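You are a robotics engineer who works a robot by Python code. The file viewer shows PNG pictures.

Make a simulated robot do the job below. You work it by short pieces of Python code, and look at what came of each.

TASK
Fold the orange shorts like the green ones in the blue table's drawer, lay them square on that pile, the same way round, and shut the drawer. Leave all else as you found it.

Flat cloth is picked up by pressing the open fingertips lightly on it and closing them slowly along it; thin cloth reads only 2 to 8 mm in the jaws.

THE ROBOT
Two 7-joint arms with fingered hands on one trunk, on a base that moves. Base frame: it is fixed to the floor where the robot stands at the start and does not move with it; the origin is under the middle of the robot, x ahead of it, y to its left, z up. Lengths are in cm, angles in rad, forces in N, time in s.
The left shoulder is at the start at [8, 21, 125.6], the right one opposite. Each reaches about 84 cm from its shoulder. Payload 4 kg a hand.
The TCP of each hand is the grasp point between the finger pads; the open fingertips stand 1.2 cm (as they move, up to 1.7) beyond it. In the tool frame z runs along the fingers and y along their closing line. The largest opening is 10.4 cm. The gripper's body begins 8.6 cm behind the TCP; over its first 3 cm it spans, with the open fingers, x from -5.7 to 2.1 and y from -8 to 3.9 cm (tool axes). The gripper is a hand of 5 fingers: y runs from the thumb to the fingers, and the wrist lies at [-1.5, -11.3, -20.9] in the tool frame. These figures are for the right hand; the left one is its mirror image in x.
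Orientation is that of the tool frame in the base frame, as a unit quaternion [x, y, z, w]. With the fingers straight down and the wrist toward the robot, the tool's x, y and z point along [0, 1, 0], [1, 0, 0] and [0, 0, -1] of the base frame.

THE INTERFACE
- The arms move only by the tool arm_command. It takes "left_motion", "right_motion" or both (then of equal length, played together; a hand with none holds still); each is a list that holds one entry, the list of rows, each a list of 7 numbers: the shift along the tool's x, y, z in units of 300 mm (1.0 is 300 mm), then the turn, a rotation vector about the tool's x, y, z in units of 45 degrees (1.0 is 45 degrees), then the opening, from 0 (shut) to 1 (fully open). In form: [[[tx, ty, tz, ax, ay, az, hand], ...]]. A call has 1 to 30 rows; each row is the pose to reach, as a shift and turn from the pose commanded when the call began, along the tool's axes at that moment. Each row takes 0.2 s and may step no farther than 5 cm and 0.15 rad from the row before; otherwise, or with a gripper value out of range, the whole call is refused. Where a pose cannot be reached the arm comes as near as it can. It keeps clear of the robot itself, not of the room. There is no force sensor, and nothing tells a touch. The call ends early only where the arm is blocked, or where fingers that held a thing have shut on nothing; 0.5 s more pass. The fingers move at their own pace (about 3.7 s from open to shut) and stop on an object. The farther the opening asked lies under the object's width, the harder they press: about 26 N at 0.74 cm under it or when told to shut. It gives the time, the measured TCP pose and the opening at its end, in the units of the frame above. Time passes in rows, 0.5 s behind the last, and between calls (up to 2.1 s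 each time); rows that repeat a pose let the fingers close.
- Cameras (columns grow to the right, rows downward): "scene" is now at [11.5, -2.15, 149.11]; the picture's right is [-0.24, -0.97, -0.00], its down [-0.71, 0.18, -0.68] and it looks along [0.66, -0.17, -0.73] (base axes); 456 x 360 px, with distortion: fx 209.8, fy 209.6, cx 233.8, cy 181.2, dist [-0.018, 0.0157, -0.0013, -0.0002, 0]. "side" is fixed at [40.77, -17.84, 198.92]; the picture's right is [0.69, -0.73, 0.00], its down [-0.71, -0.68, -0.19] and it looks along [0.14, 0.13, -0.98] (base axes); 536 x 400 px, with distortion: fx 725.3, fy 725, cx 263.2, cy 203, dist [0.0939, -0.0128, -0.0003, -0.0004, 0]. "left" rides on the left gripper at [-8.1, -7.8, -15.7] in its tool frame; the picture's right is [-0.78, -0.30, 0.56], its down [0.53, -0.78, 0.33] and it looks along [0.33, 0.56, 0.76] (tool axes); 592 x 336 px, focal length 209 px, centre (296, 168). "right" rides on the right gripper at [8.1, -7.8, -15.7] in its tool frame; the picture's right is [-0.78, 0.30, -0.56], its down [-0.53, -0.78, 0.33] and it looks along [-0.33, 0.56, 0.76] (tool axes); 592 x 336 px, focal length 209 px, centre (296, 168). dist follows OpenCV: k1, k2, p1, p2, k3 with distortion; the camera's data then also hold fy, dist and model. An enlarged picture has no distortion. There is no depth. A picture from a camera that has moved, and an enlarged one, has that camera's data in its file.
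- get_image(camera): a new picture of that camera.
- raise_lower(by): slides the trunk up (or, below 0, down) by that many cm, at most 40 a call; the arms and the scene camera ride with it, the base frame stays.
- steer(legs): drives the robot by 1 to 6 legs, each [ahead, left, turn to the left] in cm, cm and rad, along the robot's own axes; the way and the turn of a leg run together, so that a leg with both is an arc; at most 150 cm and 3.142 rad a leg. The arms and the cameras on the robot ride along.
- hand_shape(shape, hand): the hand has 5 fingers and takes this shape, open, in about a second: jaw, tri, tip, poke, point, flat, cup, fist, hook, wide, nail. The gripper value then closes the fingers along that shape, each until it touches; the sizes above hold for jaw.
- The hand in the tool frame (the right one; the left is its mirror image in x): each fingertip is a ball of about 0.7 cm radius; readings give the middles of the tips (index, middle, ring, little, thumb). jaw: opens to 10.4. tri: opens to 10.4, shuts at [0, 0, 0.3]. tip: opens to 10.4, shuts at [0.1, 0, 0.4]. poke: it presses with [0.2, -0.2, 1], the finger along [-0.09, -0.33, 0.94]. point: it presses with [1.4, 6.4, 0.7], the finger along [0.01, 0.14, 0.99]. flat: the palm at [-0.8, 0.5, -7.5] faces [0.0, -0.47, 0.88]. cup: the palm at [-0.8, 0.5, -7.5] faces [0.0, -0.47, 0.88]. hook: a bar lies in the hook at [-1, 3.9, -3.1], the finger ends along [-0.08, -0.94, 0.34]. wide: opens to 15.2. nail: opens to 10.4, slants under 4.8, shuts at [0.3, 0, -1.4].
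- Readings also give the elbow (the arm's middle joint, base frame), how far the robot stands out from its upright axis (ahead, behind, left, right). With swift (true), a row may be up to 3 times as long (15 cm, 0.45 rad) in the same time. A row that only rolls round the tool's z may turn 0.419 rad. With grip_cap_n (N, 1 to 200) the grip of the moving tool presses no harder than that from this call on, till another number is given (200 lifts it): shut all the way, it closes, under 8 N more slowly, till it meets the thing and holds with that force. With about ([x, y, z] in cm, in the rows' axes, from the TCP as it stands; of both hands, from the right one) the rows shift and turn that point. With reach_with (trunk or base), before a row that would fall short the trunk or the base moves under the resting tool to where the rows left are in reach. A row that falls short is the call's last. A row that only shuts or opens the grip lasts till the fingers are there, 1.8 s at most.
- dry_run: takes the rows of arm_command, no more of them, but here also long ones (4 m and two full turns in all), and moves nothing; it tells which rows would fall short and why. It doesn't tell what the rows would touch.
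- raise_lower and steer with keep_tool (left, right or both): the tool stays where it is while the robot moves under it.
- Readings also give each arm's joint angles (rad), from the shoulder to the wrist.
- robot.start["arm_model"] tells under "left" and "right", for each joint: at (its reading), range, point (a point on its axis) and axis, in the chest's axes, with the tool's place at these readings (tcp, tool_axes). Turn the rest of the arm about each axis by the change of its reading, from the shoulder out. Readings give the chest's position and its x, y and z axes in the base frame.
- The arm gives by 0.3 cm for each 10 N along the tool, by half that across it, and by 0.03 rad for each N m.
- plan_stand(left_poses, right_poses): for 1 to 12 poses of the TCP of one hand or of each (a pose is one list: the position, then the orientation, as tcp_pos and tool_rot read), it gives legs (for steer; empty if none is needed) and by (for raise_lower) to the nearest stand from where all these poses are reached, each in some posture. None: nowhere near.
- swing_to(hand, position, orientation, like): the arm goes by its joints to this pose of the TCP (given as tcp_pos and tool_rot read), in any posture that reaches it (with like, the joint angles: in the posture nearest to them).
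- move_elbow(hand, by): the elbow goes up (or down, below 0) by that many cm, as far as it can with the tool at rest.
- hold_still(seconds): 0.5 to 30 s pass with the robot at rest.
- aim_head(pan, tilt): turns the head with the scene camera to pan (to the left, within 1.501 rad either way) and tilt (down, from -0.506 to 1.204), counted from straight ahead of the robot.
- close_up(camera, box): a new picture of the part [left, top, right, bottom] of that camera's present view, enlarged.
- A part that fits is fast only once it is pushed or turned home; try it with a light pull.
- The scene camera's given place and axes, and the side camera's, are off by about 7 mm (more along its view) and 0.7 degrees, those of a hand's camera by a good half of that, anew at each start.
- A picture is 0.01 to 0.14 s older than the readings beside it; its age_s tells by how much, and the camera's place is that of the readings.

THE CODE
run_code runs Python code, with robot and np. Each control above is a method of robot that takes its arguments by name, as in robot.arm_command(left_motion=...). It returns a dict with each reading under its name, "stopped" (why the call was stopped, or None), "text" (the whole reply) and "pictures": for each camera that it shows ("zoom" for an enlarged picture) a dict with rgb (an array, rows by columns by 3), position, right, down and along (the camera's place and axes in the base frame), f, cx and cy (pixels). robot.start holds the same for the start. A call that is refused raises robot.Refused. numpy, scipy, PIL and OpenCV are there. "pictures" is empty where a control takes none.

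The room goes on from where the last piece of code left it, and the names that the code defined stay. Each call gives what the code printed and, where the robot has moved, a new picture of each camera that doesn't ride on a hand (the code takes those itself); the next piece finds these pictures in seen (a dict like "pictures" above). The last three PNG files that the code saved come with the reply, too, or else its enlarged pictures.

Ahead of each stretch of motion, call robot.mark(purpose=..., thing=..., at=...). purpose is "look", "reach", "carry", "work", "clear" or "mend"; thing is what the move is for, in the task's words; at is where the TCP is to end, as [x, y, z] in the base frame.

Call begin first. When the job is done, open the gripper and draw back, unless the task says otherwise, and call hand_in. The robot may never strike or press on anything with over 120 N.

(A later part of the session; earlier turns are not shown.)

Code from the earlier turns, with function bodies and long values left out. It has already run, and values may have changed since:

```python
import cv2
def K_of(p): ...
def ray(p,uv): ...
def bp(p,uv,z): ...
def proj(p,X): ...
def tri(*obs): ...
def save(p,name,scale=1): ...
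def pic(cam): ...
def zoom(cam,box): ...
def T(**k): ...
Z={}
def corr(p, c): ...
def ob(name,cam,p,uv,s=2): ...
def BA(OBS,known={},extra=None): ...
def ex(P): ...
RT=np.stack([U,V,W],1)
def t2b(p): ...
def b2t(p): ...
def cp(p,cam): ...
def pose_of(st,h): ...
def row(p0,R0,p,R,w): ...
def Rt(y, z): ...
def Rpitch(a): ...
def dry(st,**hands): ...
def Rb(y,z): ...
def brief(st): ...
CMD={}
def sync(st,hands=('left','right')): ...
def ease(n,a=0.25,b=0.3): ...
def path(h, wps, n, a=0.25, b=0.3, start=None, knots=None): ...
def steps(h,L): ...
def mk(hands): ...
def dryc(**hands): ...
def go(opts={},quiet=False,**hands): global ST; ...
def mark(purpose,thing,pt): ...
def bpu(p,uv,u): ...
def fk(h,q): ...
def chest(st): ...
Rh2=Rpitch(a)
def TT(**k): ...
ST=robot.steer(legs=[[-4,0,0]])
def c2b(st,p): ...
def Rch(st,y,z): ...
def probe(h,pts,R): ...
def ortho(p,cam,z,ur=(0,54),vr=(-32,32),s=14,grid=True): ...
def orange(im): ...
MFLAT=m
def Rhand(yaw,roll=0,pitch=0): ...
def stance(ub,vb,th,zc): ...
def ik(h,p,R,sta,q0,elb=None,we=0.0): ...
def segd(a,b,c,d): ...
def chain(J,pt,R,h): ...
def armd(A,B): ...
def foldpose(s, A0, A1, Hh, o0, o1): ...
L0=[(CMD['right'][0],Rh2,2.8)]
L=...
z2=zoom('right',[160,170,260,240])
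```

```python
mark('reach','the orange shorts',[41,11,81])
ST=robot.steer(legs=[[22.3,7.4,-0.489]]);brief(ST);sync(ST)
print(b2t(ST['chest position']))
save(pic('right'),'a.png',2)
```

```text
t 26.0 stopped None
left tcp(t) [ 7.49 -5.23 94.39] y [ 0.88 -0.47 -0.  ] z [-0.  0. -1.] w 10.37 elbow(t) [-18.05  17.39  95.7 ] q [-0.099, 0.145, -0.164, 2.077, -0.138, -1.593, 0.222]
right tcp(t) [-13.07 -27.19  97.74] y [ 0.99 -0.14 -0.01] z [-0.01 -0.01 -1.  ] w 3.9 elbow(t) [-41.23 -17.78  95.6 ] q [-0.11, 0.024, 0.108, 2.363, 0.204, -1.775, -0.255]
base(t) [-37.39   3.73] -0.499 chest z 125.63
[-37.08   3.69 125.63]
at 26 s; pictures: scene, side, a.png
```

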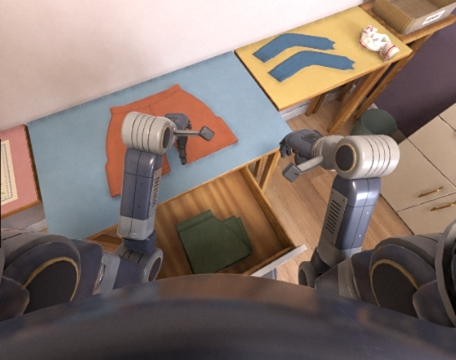

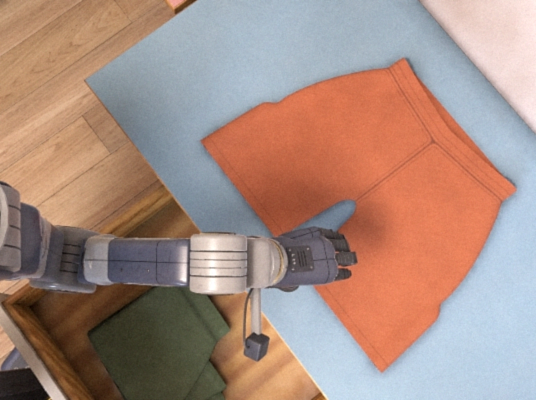

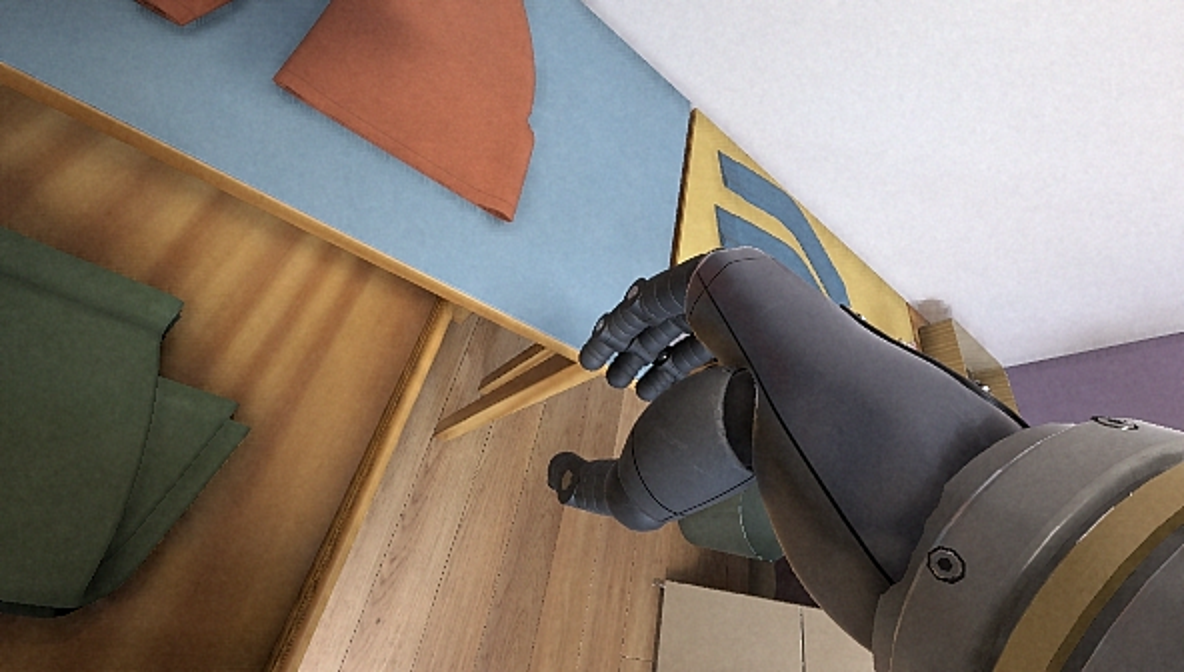

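```python
oL=(-70,9,0);oR=(78,-8,0)
A0=np.array([41.26,13.77,81.1]);B0=np.array([11.7,21.55,81.1])
yA=RT.T@Rhand(*oL).as_matrix()[:,1];yB=RT.T@Rhand(*oR).as_matrix()[:,1]
A1=A0+1.85*yA;B1=B0-1.85*yB;print(A1,B1)
up=np.array([0,0,10.])
LL=path('left',[(t2b([27,9,97]),Rhand(-52,5),6.5),(t2b(A0+up+[0,0,3.5]),Rhand(*oL),4.2)],17,b=0.4)
LL+= [LL[-1]]*3
LR=path('right',[(t2b([-2,-6,98]),Rhand(35,-4),4.2),(t2b(B0+up+[0,0,3.5]),Rhand(*oR),4.2)],20,a=0.4)
r=dryc(left=LL,right=LR)
def foldrows(ss,dz=0):
    a=[];b=[]
    for s in ss:
        pl,Rl=foldpose(s,A1,np.array([A1[0],-A1[1],82.7]),10,oL,(-70,22,0))
        pr,Rr=foldpose(s,B1,np.array([B1[0],-B1[1],82.7]),16.5,oR,(78,-8,25))
        a.append((t2b(pl+[0,0,dz]),Rl,0));b.append((t2b(pr+[0,0,dz]),Rr,0))
    return a,b
a,b=foldrows(np.linspace(0,1,13),10)
r=dryc(left=LL[1::2]+[(t2b(A0+up),Rhand(*oL),4.2)]+a,right=LR[1::2]+[(t2b(B0+up),Rhand(*oR),4.2)]+b)
```

```text
[41.89 12.03 81.1 ] [11.32 19.74 81.1 ]
left max step [2.97 0.06]
right max step [3.53 0.11]
right hand would fall short: row 19, 20 (row 19: the arm would meet the other arm; short by 1.3 cm and 0.035 rad; the last pose is in reach with the trunk moved by -5.0 cm; with reach_with the robot looks for a place from which the rows are in reach)
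left max step [5.82 0.12]
right max step [7.04 0.21]
right hand would fall short: row 10 (row 10: the arm would meet the other arm; short by 2.1 cm and 0.052 rad; another posture of the arm reaches the last pose; with reach_with the robot looks for a place from which the rows are in reach)
at 26 s; pictures: scene, side
```

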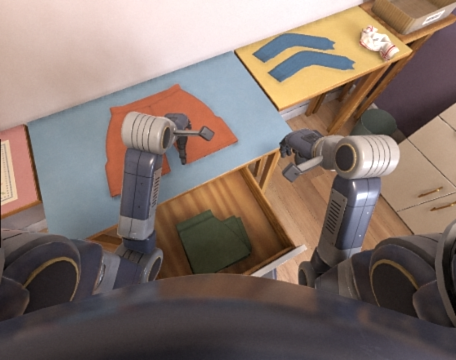

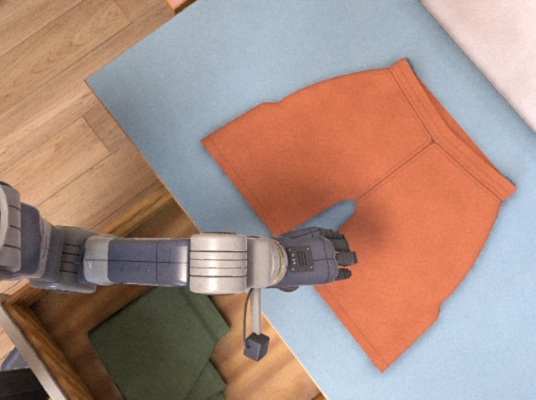

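```python
sta=chest(ST)
pA=t2b(A0+up+[0,0,3.5])
qL=np.array(ST['left_joint angles']);qL,e,JL,m=ik('left',pA,Rhand(*oL),sta,np.array([0.76,1.25,-1.26,0.49,1.7,-1.01,-1.24]),t2b([6,45,128]),0.03)
print(qL,e,JL[[1,3,5]],m)
# joint-space path check
q0=np.array(ST['left_joint angles'])
for s in np.linspace(0,1,6):
    pp,RR,Pj,_=fk('left',q0*(1-s)+qL*s);print(b2t(sta[0]+sta[1]@pp),b2t(sta[0]+sta[1]@Pj[3]))
if e<0.2:
    mark('reach',"the orange shorts' waistband",A0)
    ST=robot.swing_to(hand='left',position=list(map(float,pA)),orientation=list(map(float,Rhand(*oL).as_quat())),like=list(map(float,qL)))
    brief(ST);sync(ST)
```

```text
[ 0.84  1.47 -1.89  0.51  2.41 -0.95 -1.38] 0.026841243034198776 [[-20.22  18.53 125.63]
 [  7.33  30.34 123.19]
 [ 35.66  23.83 115.5 ]] 0.4536783022087727
[ 7.42 -5.12 94.47] [-18.06  17.46  95.66]
[  4.85 -17.47  94.01] [-10.33  15.32  97.41]
[  4.64 -20.93  91.86] [ -2.6   16.14 101.38]
[ 10.81 -17.13  88.67] [  3.62  19.62 107.33]
[24.24 -6.45 87.82] [  7.13  24.81 114.82]
[41.24 13.78 94.6 ] [  7.33  30.34 123.19]
t 30.5 stopped None
left tcp(t) [41.2  13.77 94.59] y [ 0.34 -0.94 -0.01] z [ 0.14  0.06 -0.99] w 10.37 elbow(t) [  6.99  30.79 122.2 ] q [0.853, 1.445, -1.77, 0.532, 2.265, -0.976, -1.344]
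right tcp(t) [-13.02 -27.09  97.75] y [ 0.99 -0.14 -0.01] z [-0.01 -0.01 -1.  ] w 3.9 elbow(t) [-41.21 -17.88  95.5 ] q [-0.11, 0.026, 0.108, 2.367, 0.204, -1.78, -0.255]
base(t) [-37.4    3.74] -0.499 chest z 125.56
at 30 s; pictures: scene, side
```

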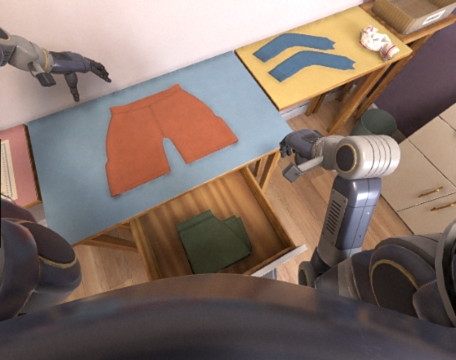

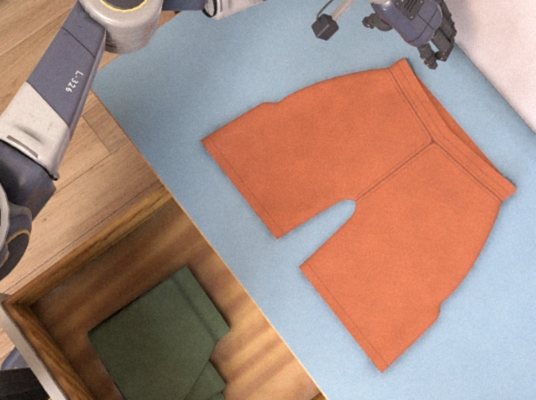

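```python
LR=path('right',[(t2b([-2,-6,98]),Rhand(35,-4),4.2),(t2b(B0+up+[0,0,3.5]),Rhand(*oR),4.2)],19,a=0.25)
LL=[(pA,Rhand(*oL),max(4.2,10.4-0.52*(i+1))) for i in range(19)]
r=dryc(left=LL,right=LR)
a,b=foldrows(np.linspace(0,1,19),10)
r=dryc(left=LL[::2]+[(t2b(A0+up),Rhand(*oL),4.2)]+a,right=LR[::2]+[(t2b(B0+up),Rhand(*oR),4.2)]+b)
```

```text
left max step [0.07 0.01]
right max step [3.53 0.11]
every row is in reach
left max step [3.5  0.01]
right max step [7.05 0.21]
every row is in reach
at 30 s; pictures: scene, side
```

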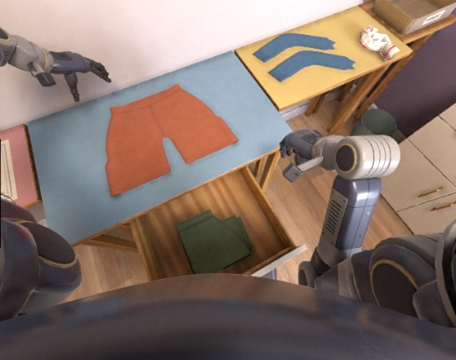

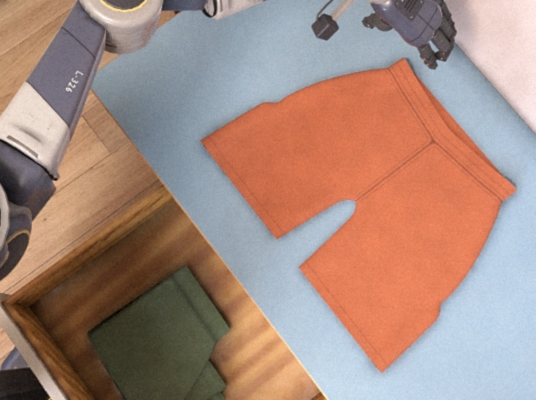

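```python
mark('reach',"the orange shorts' left hem corner",B0)
go(left=LL,right=LR)
if not ST['stopped'] and 'out of reach' not in ST['text']:
    ST=robot.raise_lower(by=-10);brief(ST);sync(ST)
    print(ST['left_fingertips'],ST['right_fingertips'])
PL=pic('left');PR=pic('right');save(PL,'a.png',2);save(PR,'b.png',2)
```

```text
left err(t) [ 0.06 -0.02 -0.04] 0.006
right err(t) [ 0.06 -0.12  0.05] 0.004
t 35.4 stopped None
left tcp(t) [41.32 13.75 94.56] y [ 0.35 -0.94  0.  ] z [ 0.15  0.05 -0.99] w 4.1 elbow(t) [  6.85  31.07 122.2 ] q [0.864, 1.447, -1.772, 0.555, 2.26, -0.956, -1.33]
right tcp(t) [11.76 21.43 94.65] y [ 0.21  0.98 -0.  ] z [ 0.14 -0.03 -0.99] w 4.06 elbow(t) [-16.12  -7.41 111.3 ] q [-0.949, 1.14, -0.34, 0.545, 0.672, -1.098, -0.85]
base(t) [-37.4    3.74] -0.499 chest z 125.55
t 37.2 stopped None
left tcp(t) [41.33 13.78 84.68] y [ 0.35 -0.94  0.  ] z [ 0.15  0.05 -0.99] w 4.1 elbow(t) [  6.85  31.07 112.3 ] q [0.862, 1.447, -1.772, 0.552, 2.262, -0.958, -1.332]
right tcp(t) [11.71 21.43 84.73] y [ 0.21  0.98 -0.  ] z [ 0.14 -0.03 -0.99] w 4.06 elbow(t) [-16.14  -7.31 101.3 ] q [-0.953, 1.138, -0.328, 0.546, 0.663, -1.1, -0.852]
base(t) [-37.4    3.74] -0.499 chest z 115.57
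[[-0.56, 2.83, 0.42], [1.12, 2.83, 0.41], [2.72, 2.94, -0.01], [4.27, 3.13, -1.16], [0.03, -2.94, 0.35]] [[0.55, 2.78, 0.29], [-1.07, 2.79, 0.39], [-2.86, 2.82, 0.06], [-4.2, 2.99, -1.29], [0.0, -2.89, 0.33]]
at 37 s; pictures: scene, side, a.png, b.png
```

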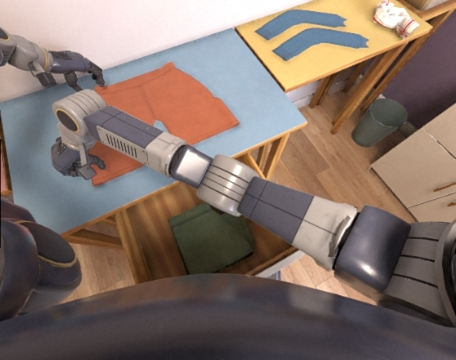

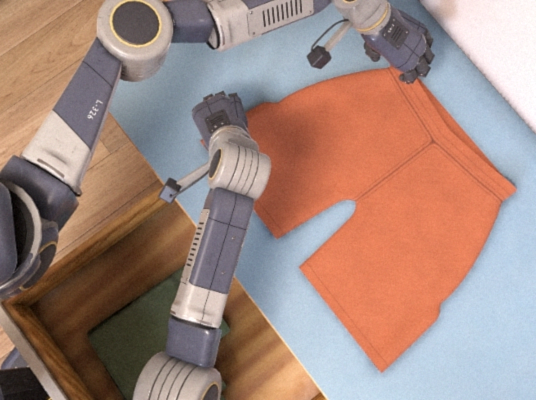

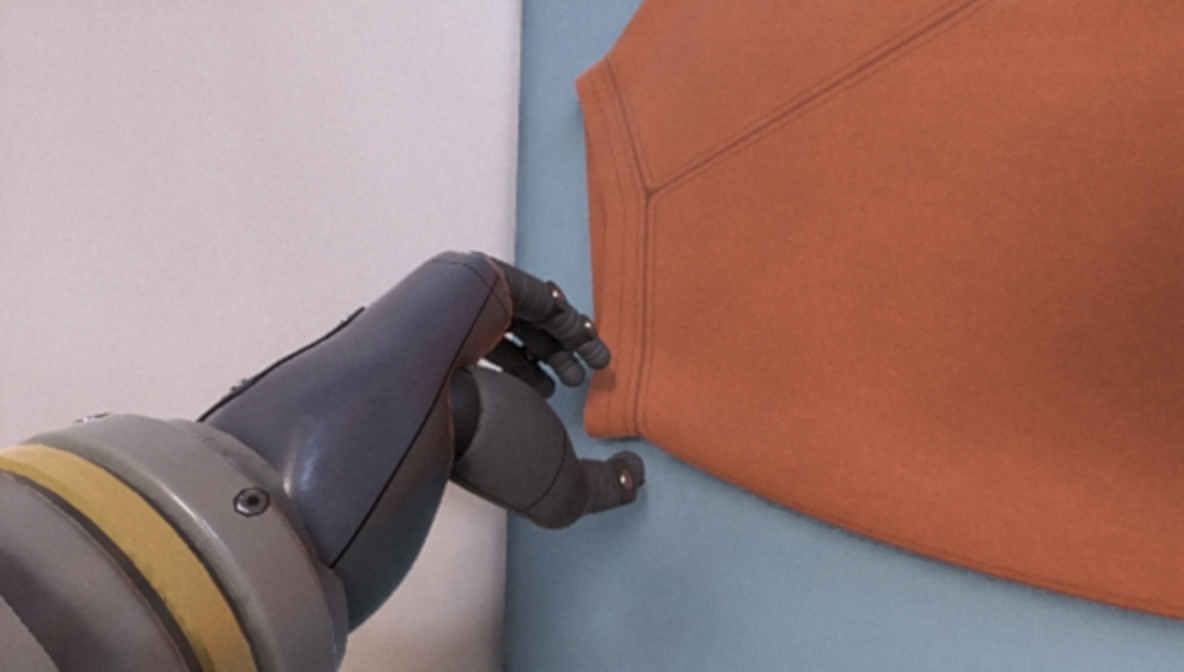

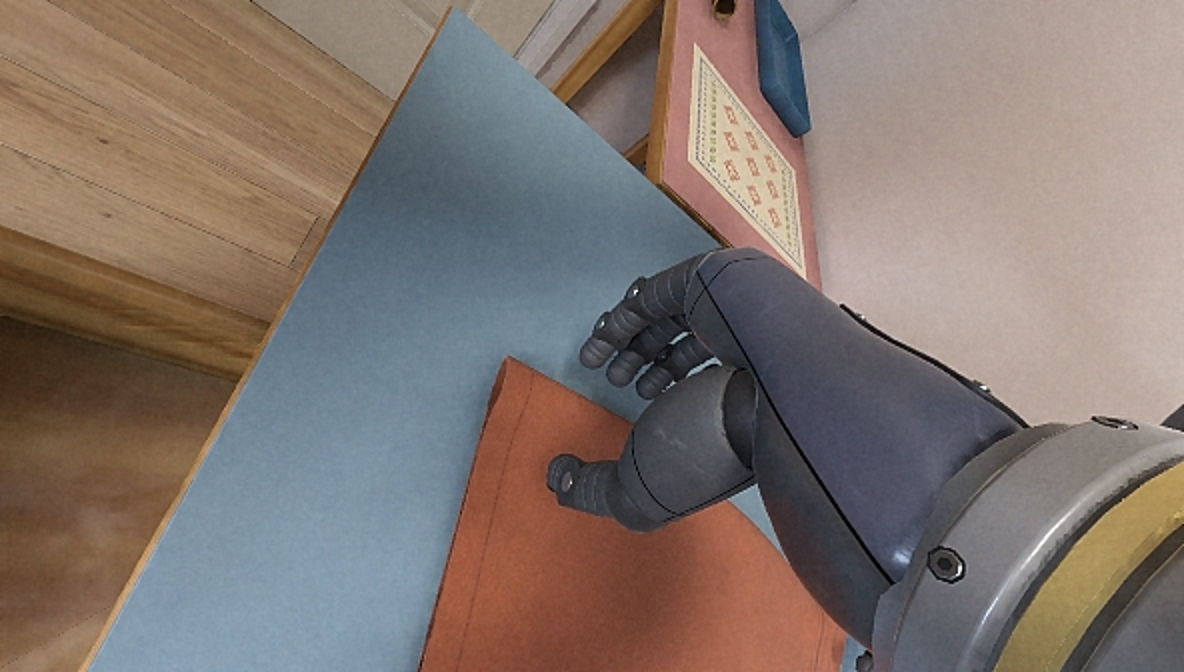

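```python
q=cp(PL,'left')
for n,uv,o in [('WM',(650,193),(839,224)),('WL',(586,436),(778,39)),('WR',(575,82),(1022,327))]:
    X,res=tri((q,np.array(uv)/2),(cp(Z['side1'],'side'),np.array(o)/2));print(n,b2t(X),res)
q=cp(PR,'right')
for n,uv,o in [('LO',(507,356),(328,221)),('TC',(452,7),(77,91))]:
    X,res=tri((q,np.array(uv)/2),(cp(Z['side1'],'side'),np.array(o)/2));print(n,b2t(X),res)
def tips(st,h):
    p,R=pose_of(st,h);return b2t(p+R.apply(st[h+'_fingertips']))
print(tips(ST,'left'));print(tips(ST,'right'))
```

```text
WM [39.76 -0.02 80.41] [0.04, 0.04]
WL [45.52 14.27 80.88] [0.04, 0.04]
WR [ 45.32 -14.59  80.87] [0.03, 0.03]
LO [ 8.98 23.95 80.9 ] [0.08, 0.08]
TC [-0.04 44.43 79.92] [0.02, 0.02]
[[41.85 10.96 84.18]
 [43.4  11.53 84.46]
 [44.86 11.95 85.13]
 [46.19 12.24 86.51]
 [40.39 16.57 84.33]]
[[11.81 24.25 84.36]
 [13.39 23.92 84.49]
 [15.08 23.59 85.07]
 [16.23 23.51 86.59]
 [11.15 18.6  84.4 ]]
at 37 s; pictures: none, as the robot has not moved
```

```python
A0=np.array([41.26,13.77,81.15]);B0=np.array([11.7,21.55,81.05])
LL=path('left',[(t2b(A0),Rhand(*oL),4.2)],6,a=0.2,b=0.6);LR=path('right',[(t2b(B0),Rhand(*oR),4.2)],6,a=0.2,b=0.6)
mark('reach','the orange shorts',B0)
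go(left=LL,right=LR)
print(tips(ST,'left'));print(tips(ST,'right'))
save(zoom('left',[230,130,400,270]),'a.png',2);save(zoom('right',[200,130,370,270]),'b.png',2)
```

```text
left err(t) [ 0.01 -0.06  0.29] 0.011
right err(t) [-0.    0.05  0.29] 0.007
t 38.8 stopped None
left tcp(t) [41.27 13.71 81.44] y [ 0.35 -0.94  0.01] z [ 0.15  0.05 -0.99] w 4.13 elbow(t) [  6.88  30.16 110.  ] q [0.833, 1.372, -1.738, 0.478, 2.25, -0.939, -1.398]
right tcp(t) [11.7  21.6  81.34] y [ 0.2   0.98 -0.  ] z [ 0.14 -0.03 -0.99] w 4.17 elbow(t) [-16.51  -6.86 101.1 ] q [-0.974, 1.131, -0.314, 0.438, 0.684, -1.011, -0.925]
base(t) [-37.4    3.74] -0.499 chest z 115.59
[[41.8  10.89 80.96]
 [43.35 11.47 81.24]
 [44.8  11.9  81.91]
 [46.13 12.2  83.29]
 [40.32 16.49 81.08]]
[[11.76 24.42 80.97]
 [13.35 24.11 81.1 ]
 [15.05 23.79 81.68]
 [16.19 23.73 83.2 ]
 [11.19 18.61 81.  ]]
at 39 s; pictures: scene, side, a.png, b.png
```

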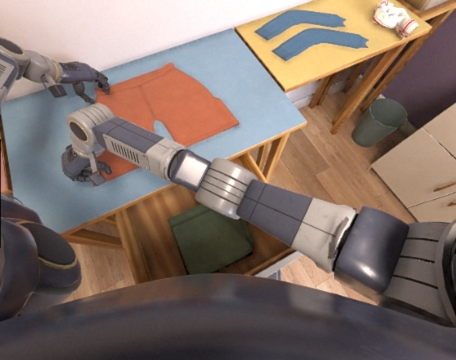

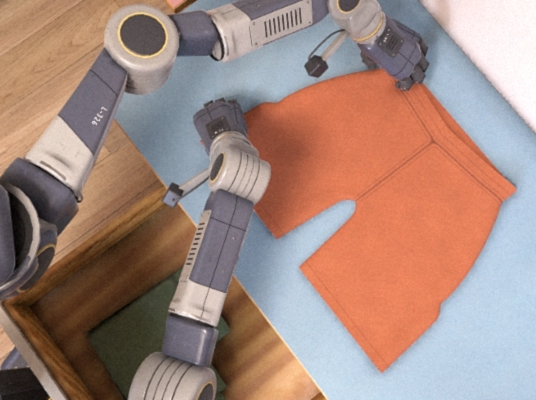

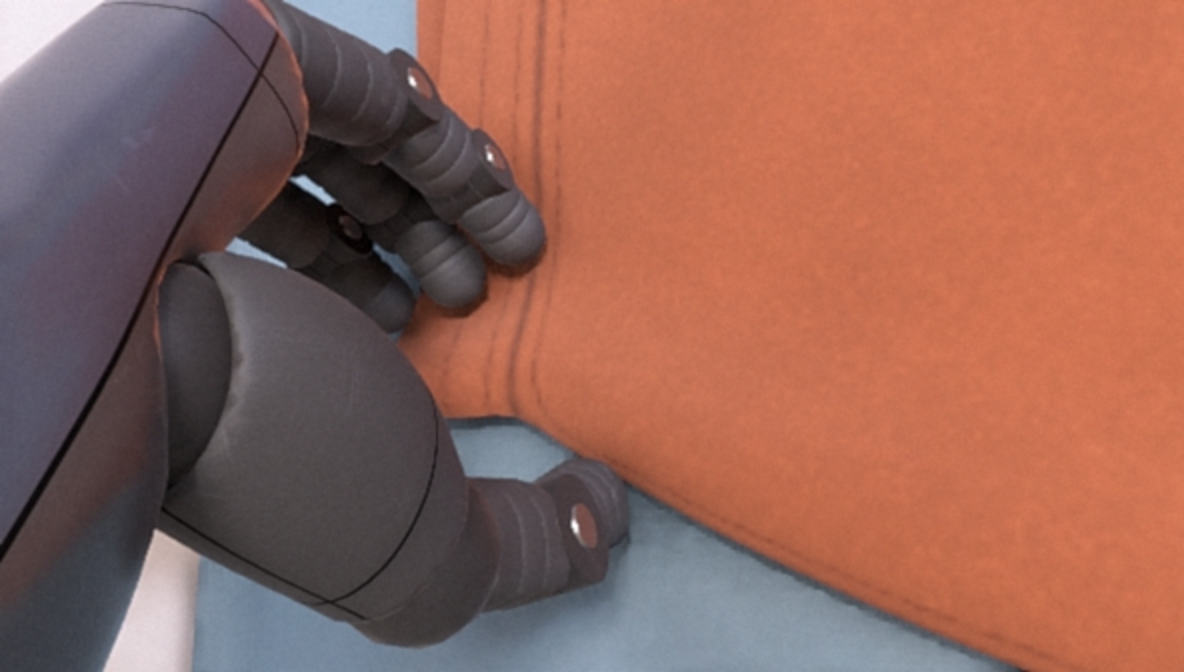

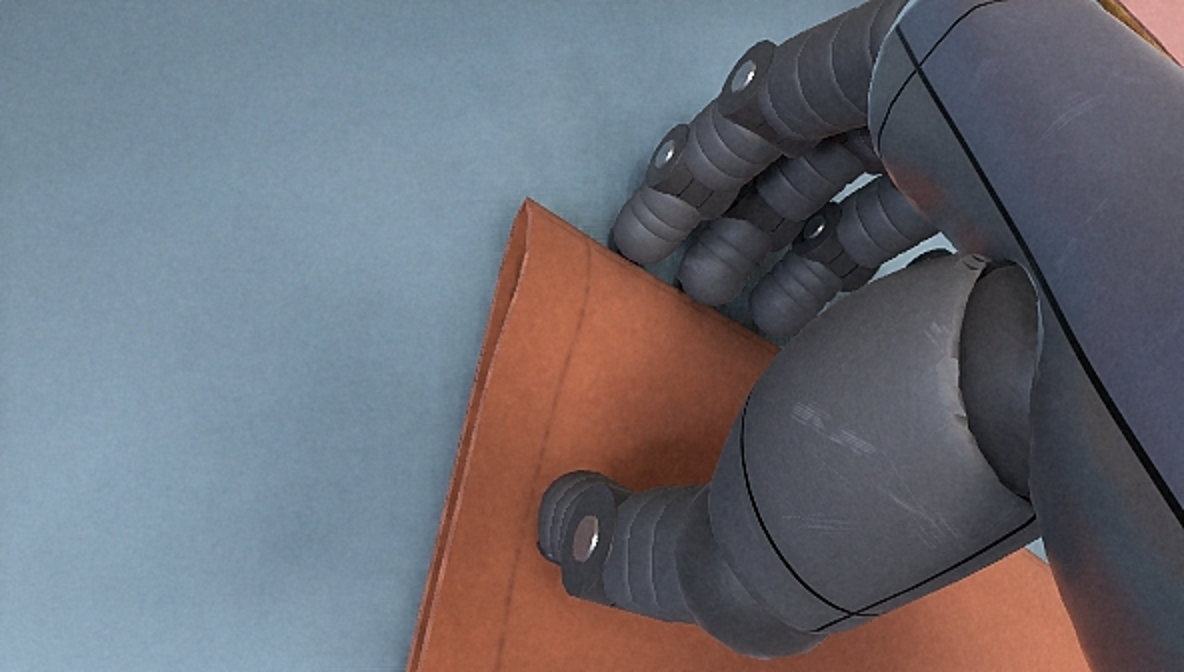

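```python
LL=[];LR=[];n=10
for i in range(1,n+1):
    w=4.2*(1-i/n);sh=min(1.85,(4.2-w)/2);k=min(1,i/3)
    LL.append((t2b(A0+sh*yA+[0,0,-0.05*k]),Rhand(-70,9,4*k),w))
    LR.append((t2b(B0-sh*yB+[0,0,-0.03*k]),Rhand(78,-8,-3*k),w))
LL.append(LL[-1]);LR.append(LR[-1])
r=dryc(left=LL,right=LR)
if 'fall short' not in r['text']:
    mark('work','the orange shorts',B1)
    go(left=LL,right=LR)
    print(tips(ST,'left'));print(tips(ST,'right'))
    save(zoom('left',[230,130,400,270]),'a.png',2);save(zoom('right',[200,130,370,270]),'b.png',2)
```

```text
left max step [0.21 0.02]
right max step [0.21 0.02]
every row is in reach
left err(t) [-0.02 -0.09  0.07] 0.008
right err(t) [-0.03  0.    0.06] 0.007
t 41.9 stopped None
left tcp(t) [41.87 11.94 81.17] y [ 0.33 -0.94  0.08] z [ 0.18 -0.02 -0.98] w 0.2 elbow(t) [  7.02  29.27 108.9 ] q [0.803, 1.339, -1.674, 0.429, 2.276, -0.941, -1.464]
right tcp(t) [11.28 19.74 81.08] y [ 0.21  0.98 -0.05] z [ 0.12 -0.08 -0.99] w 0.2 elbow(t) [-16.66  -7.9  100.2 ] q [-0.944, 1.096, -0.34, 0.522, 0.644, -1.079, -0.876]
base(t) [-37.4    3.74] -0.499 chest z 115.56
[[41.25 11.73 81.03]
 [43.2  11.71 81.15]
 [44.49 12.59 81.56]
 [45.75 12.99 83.07]
 [42.11 11.12 81.74]]
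[[10.8  20.02 80.86]
 [12.56 20.08 81.03]
 [14.07 19.62 81.49]
 [15.34 19.59 82.85]
 [11.57 20.58 81.52]]
at 42 s; pictures: scene, side, a.png, b.png
```

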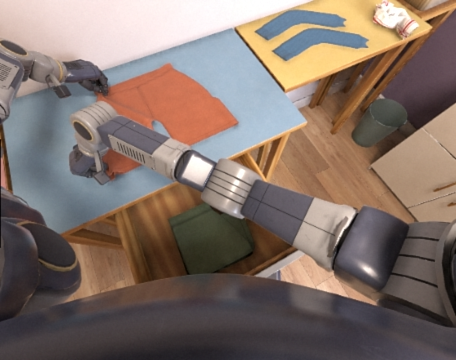

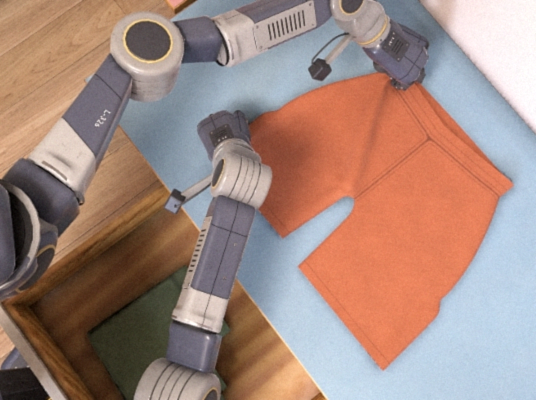

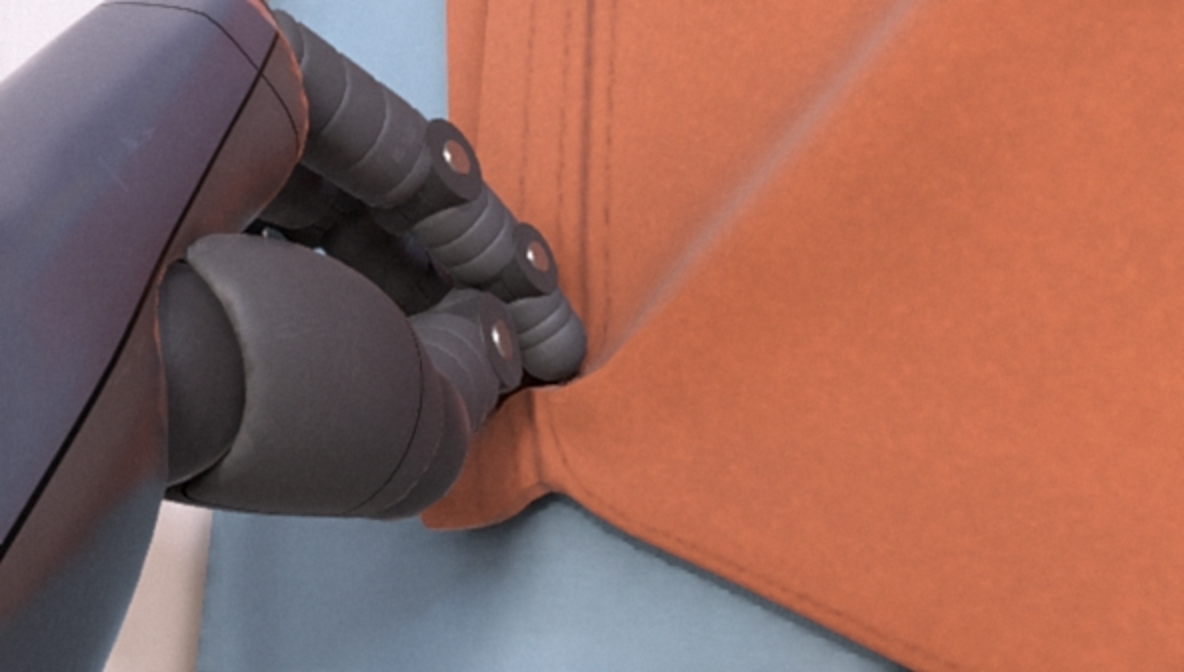

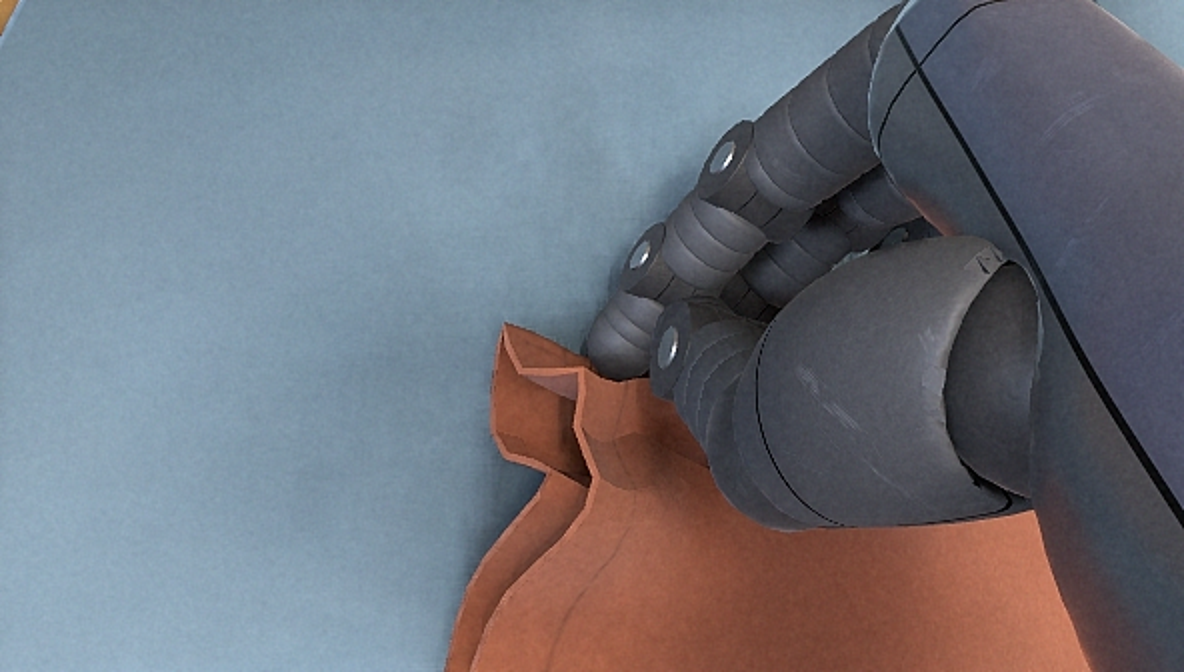

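```python
print(ST['text'])
Z['p1']=zoom('side',[180,40,536,400])
im=ortho(Z['p1'],'side',80.5)
def outline(im,m,col=(255,255,0)):
    c,_=cv2.findContours(m.astype('u1'),cv2.RETR_EXTERNAL,cv2.CHAIN_APPROX_NONE);im=im.copy();cv2.drawContours(im,c,-1,col,1);return im
save(outline(im,MFLAT),'a.png')
save(zoom('scene',[50,50,170,200]),'b.png',2)
```

```text
t: 41.9
left_tcp_pos: [88.78, -4.67, 81.17]
left_tool_rot: [0.991, 0.096, 0.083, 0.03]
left_width: 0.2
left_shape: jaw
left_fingertips: [[-0.67, -0.02, 0.03], [1.15, 0.66, 0.26], [2.71, 0.3, 0.06], [4.25, 0.45, -1.21], [0.03, 0.9, -0.51]]
left_joint angles: [0.803, 1.339, -1.674, 0.429, 2.276, -0.941, -1.464]
left_elbow: [57.0, 17.8, 108.9]
right_tcp_pos: [59.75, 7.73, 81.08]
right_tool_rot: [0.179, 0.981, -0.037, 0.063]
right_width: 0.2
right_shape: jaw
right_fingertips: [[0.56, 0.18, 0.14], [-1.16, 0.6, 0.18], [-2.78, 0.44, -0.05], [-4.21, 0.61, -1.24], [-0.17, 0.85, -0.46]]
right_joint angles: [-0.944, 1.096, -0.34, 0.522, 0.644, -1.079, -0.876]
right_elbow: [27.9, -15.3, 100.2]
left joints allow a turn about the tool's z of: [0.175, -0.524]
right joints allow a turn about the tool's z of: [1.745, -0.175]
trunk travel left (down, up): [-53.1, 30.9]
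robot x, y, heading: [9.19, -0.62, -0.653]
stands out: [71.0, 27.0, 58.0, 30.0]
chest position: [9.69, -0.56, 115.56]
chest axes: [[0.7972, -0.6037, -0.0021], [0.6037, 0.7972, -0.0019], [0.0029, 0.0003, 1.0]]
head pan, tilt: [0.0, 1.182]
at 42 s; pictures: a.png, b.png
```

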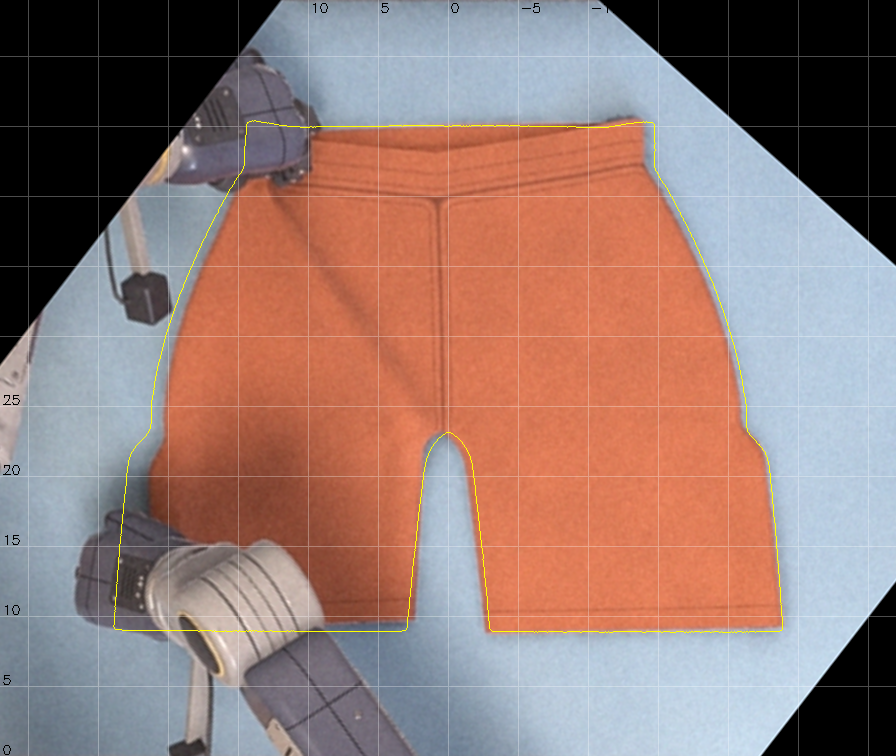

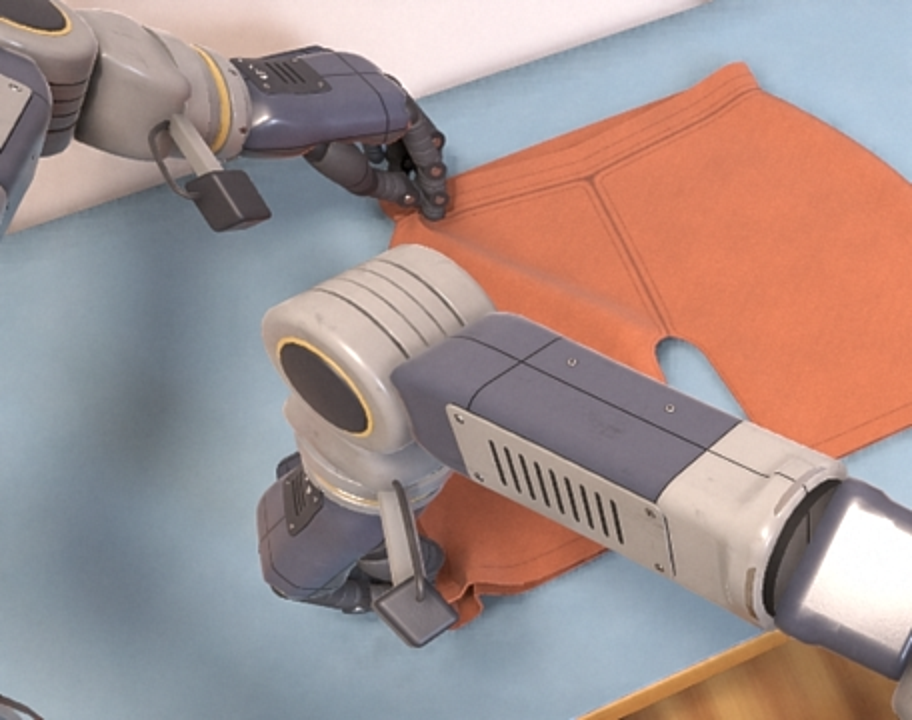

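```python
A1=b2t(CMD['left'][0]);B1=b2t(CMD['right'][0]);print(A1,B1)
ax0=np.array([23.1,0.25]);ang=np.radians(1.4);axd=np.array([np.cos(ang),np.sin(ang)]);axn=np.array([-axd[1],axd[0]])
def mirror(p,z,extra=0):
    d=(p[:2]-ax0)@axn;return np.r_[p[:2]-(2*d+extra)*axn,z]
A2=mirror(A1,82.5);B2=mirror(B1,82.5);print(A2,B2)
def foldrows(ss):
    a=[];b=[]
    for s in ss:
        pl,Rl=foldpose(s,A1,A2,9.3,(-70,9,4),(-70,22,0))
        pr,Rr=foldpose(s,B1,B2,16.3,(78,-8,-3),(78,-8,25))
        a.append((t2b(pl),Rl,0));b.append((t2b(pr),Rr,0))
    return a,b
a,b=foldrows(0.27*ease(9,0.5,0.25))
r=dryc(left=a,right=b)
if 'fall short' not in r['text']:
    mark('work','the orange shorts',B2)
    go(left=a,right=b)
    print(ST['left_fingertips'],ST['right_fingertips'])
    save(pic('left'),'a.png',2);save(pic('right'),'b.png',2);save(zoom('scene',[50,40,250,200]),'c.png',2)
```

```text
[41.89 12.03 81.1 ] [11.32 19.74 81.02]
[ 42.45 -10.6   82.5 ] [ 12.28 -19.79  82.5 ]
left max step [1.29 0.01]
right max step [2.23 0.02]
every row is in reach
left err(t) [-0.13  4.82 -6.97] 0.062
right err(t) [ -0.25   8.47 -12.18] 0.131
t 43.4 stopped stopped in row 1 (left hand): the held thing left the tool; the commanded pose is now the measured one
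left tcp(t) [41.88 11.88 81.41] y [ 0.33 -0.94  0.07] z [ 0.17 -0.01 -0.98] w 0.0 elbow(t) [  7.01  29.37 109.1 ] q [0.806, 1.346, -1.677, 0.442, 2.271, -0.939, -1.454]
right tcp(t) [11.28 19.53 81.39] y [ 0.21  0.98 -0.05] z [ 0.13 -0.08 -0.99] w 0.12 elbow(t) [-16.62  -8.1  100.  ] q [-0.937, 1.091, -0.34, 0.543, 0.641, -1.093, -0.871]
base(t) [-37.4    3.74] -0.499 chest z 115.57
t: 43.4
left_tcp_pos: [88.78, -4.74, 81.41]
left_tool_rot: [0.992, 0.096, 0.083, 0.028]
left_width: 0.0
left_shape: jaw
left_fingertips: [[-0.54, 0.09, 0.34], [1.19, 0.24, 0.51], [2.68, -0.09, 0.03], [4.29, 0.16, -1.23], [0.05, 1.0, -0.19]]
left_joint angles: [0.806, 1.346, -1.677, 0.442, 2.271, -0.939, -1.454]
left_elbow: [57.0, 17.9, 109.1]
right_tcp_pos: [59.71, 7.52, 81.39]
right_tool_rot: [0.18, 0.981, -0.038, 0.064]
right_width: 0.12
right_shape: jaw
right_fingertips: [[0.38, 0.19, 0.16], [-1.24, 0.58, 0.32], [-2.79, 0.21, 0.03], [-4.21, 0.42, -1.24], [-0.3, 0.99, -0.46]]
right_joint angles: [-0.937, 1.091, -0.34, 0.543, 0.641, -1.093, -0.871]
right_elbow: [27.9, -15.5, 100.0]
left joints allow a turn about the tool's z of: [0.175, -0.524]
right joints allow a turn about the tool's z of: [1.745, -0.175]
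trunk travel left (down, up): [-53.1, 30.9]
robot x, y, heading: [9.19, -0.62, -0.653]
stands out: [70.0, 27.0, 58.0, 30.0]
chest position: [9.73, -0.56, 115.57]
chest axes: [[0.7972, -0.6037, -0.0024], [0.6037, 0.7972, -0.0021], [0.0032, 0.0002, 1.0]]
head pan, tilt: [0.0, 1.182]
stopped in row 1 (left hand): the held thing left the tool; the commanded pose is now the measured one
[[-0.54, 0.09, 0.34], [1.19, 0.24, 0.51], [2.68, -0.09, 0.03], [4.29, 0.16, -1.23], [0.05, 1.0, -0.19]] [[0.38, 0.19, 0.16], [-1.24, 0.58, 0.32], [-2.79, 0.21, 0.03], [-4.21, 0.42, -1.24], [-0.3, 0.99, -0.46]]
at 45 s; pictures: scene, side, a.png, b.png, c.png
```

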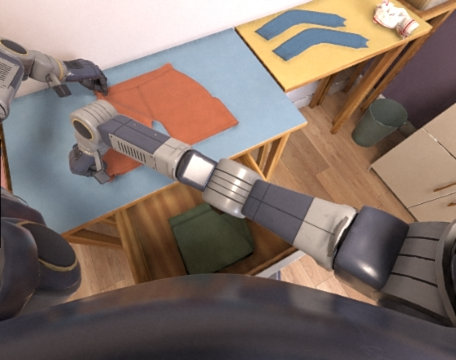

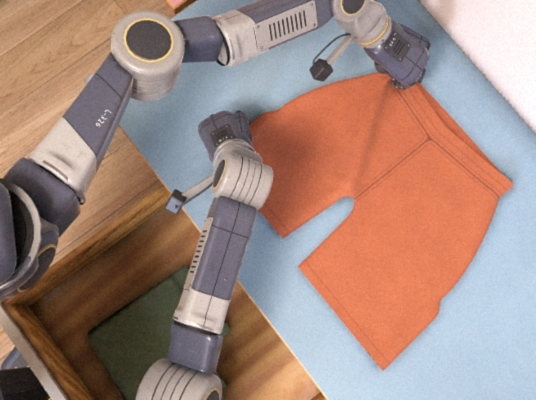

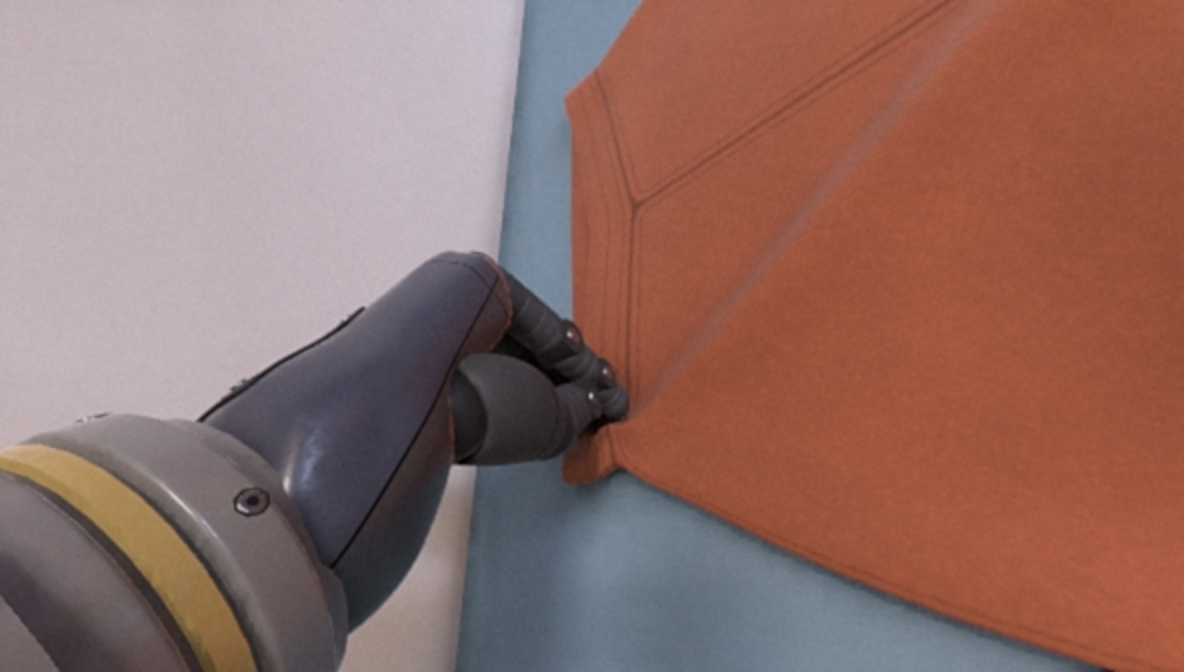

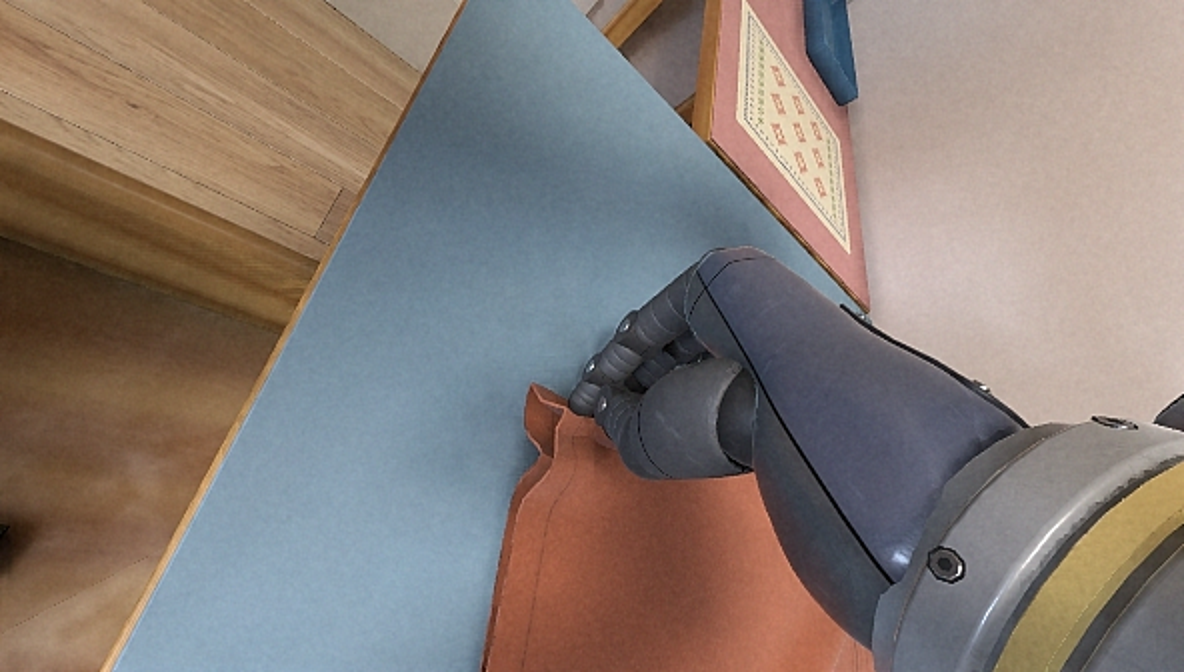

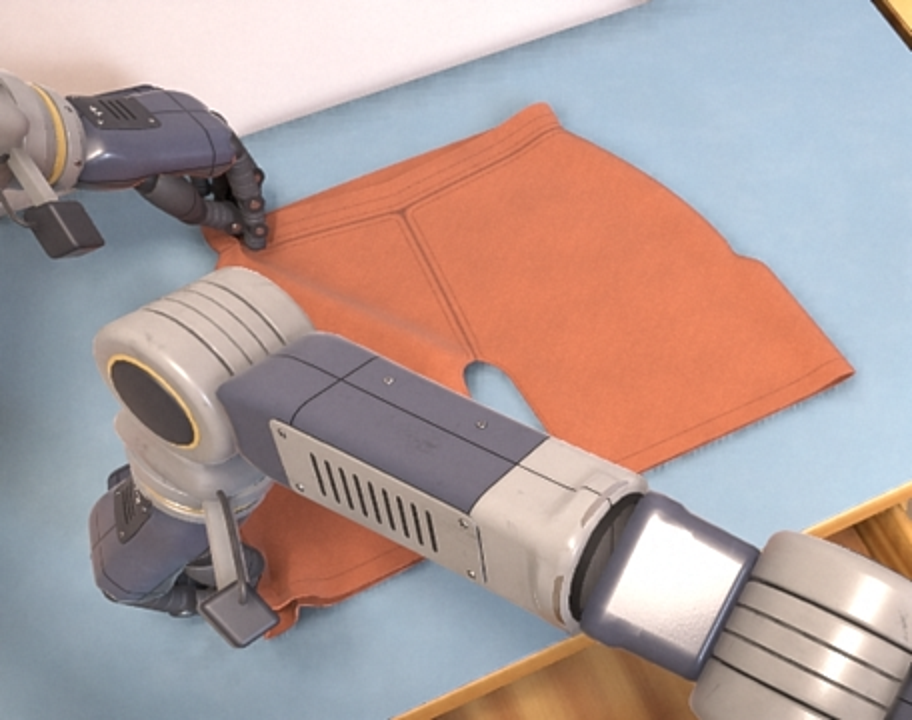

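```python
save(zoom('left',[260,170,350,250]),'a.png',2);save(zoom('right',[240,165,330,245]),'b.png',2);save(zoom('scene',[70,65,125,108]),'c.png',2)
```

```text
at 48 s; pictures: a.png, b.png, c.png
```

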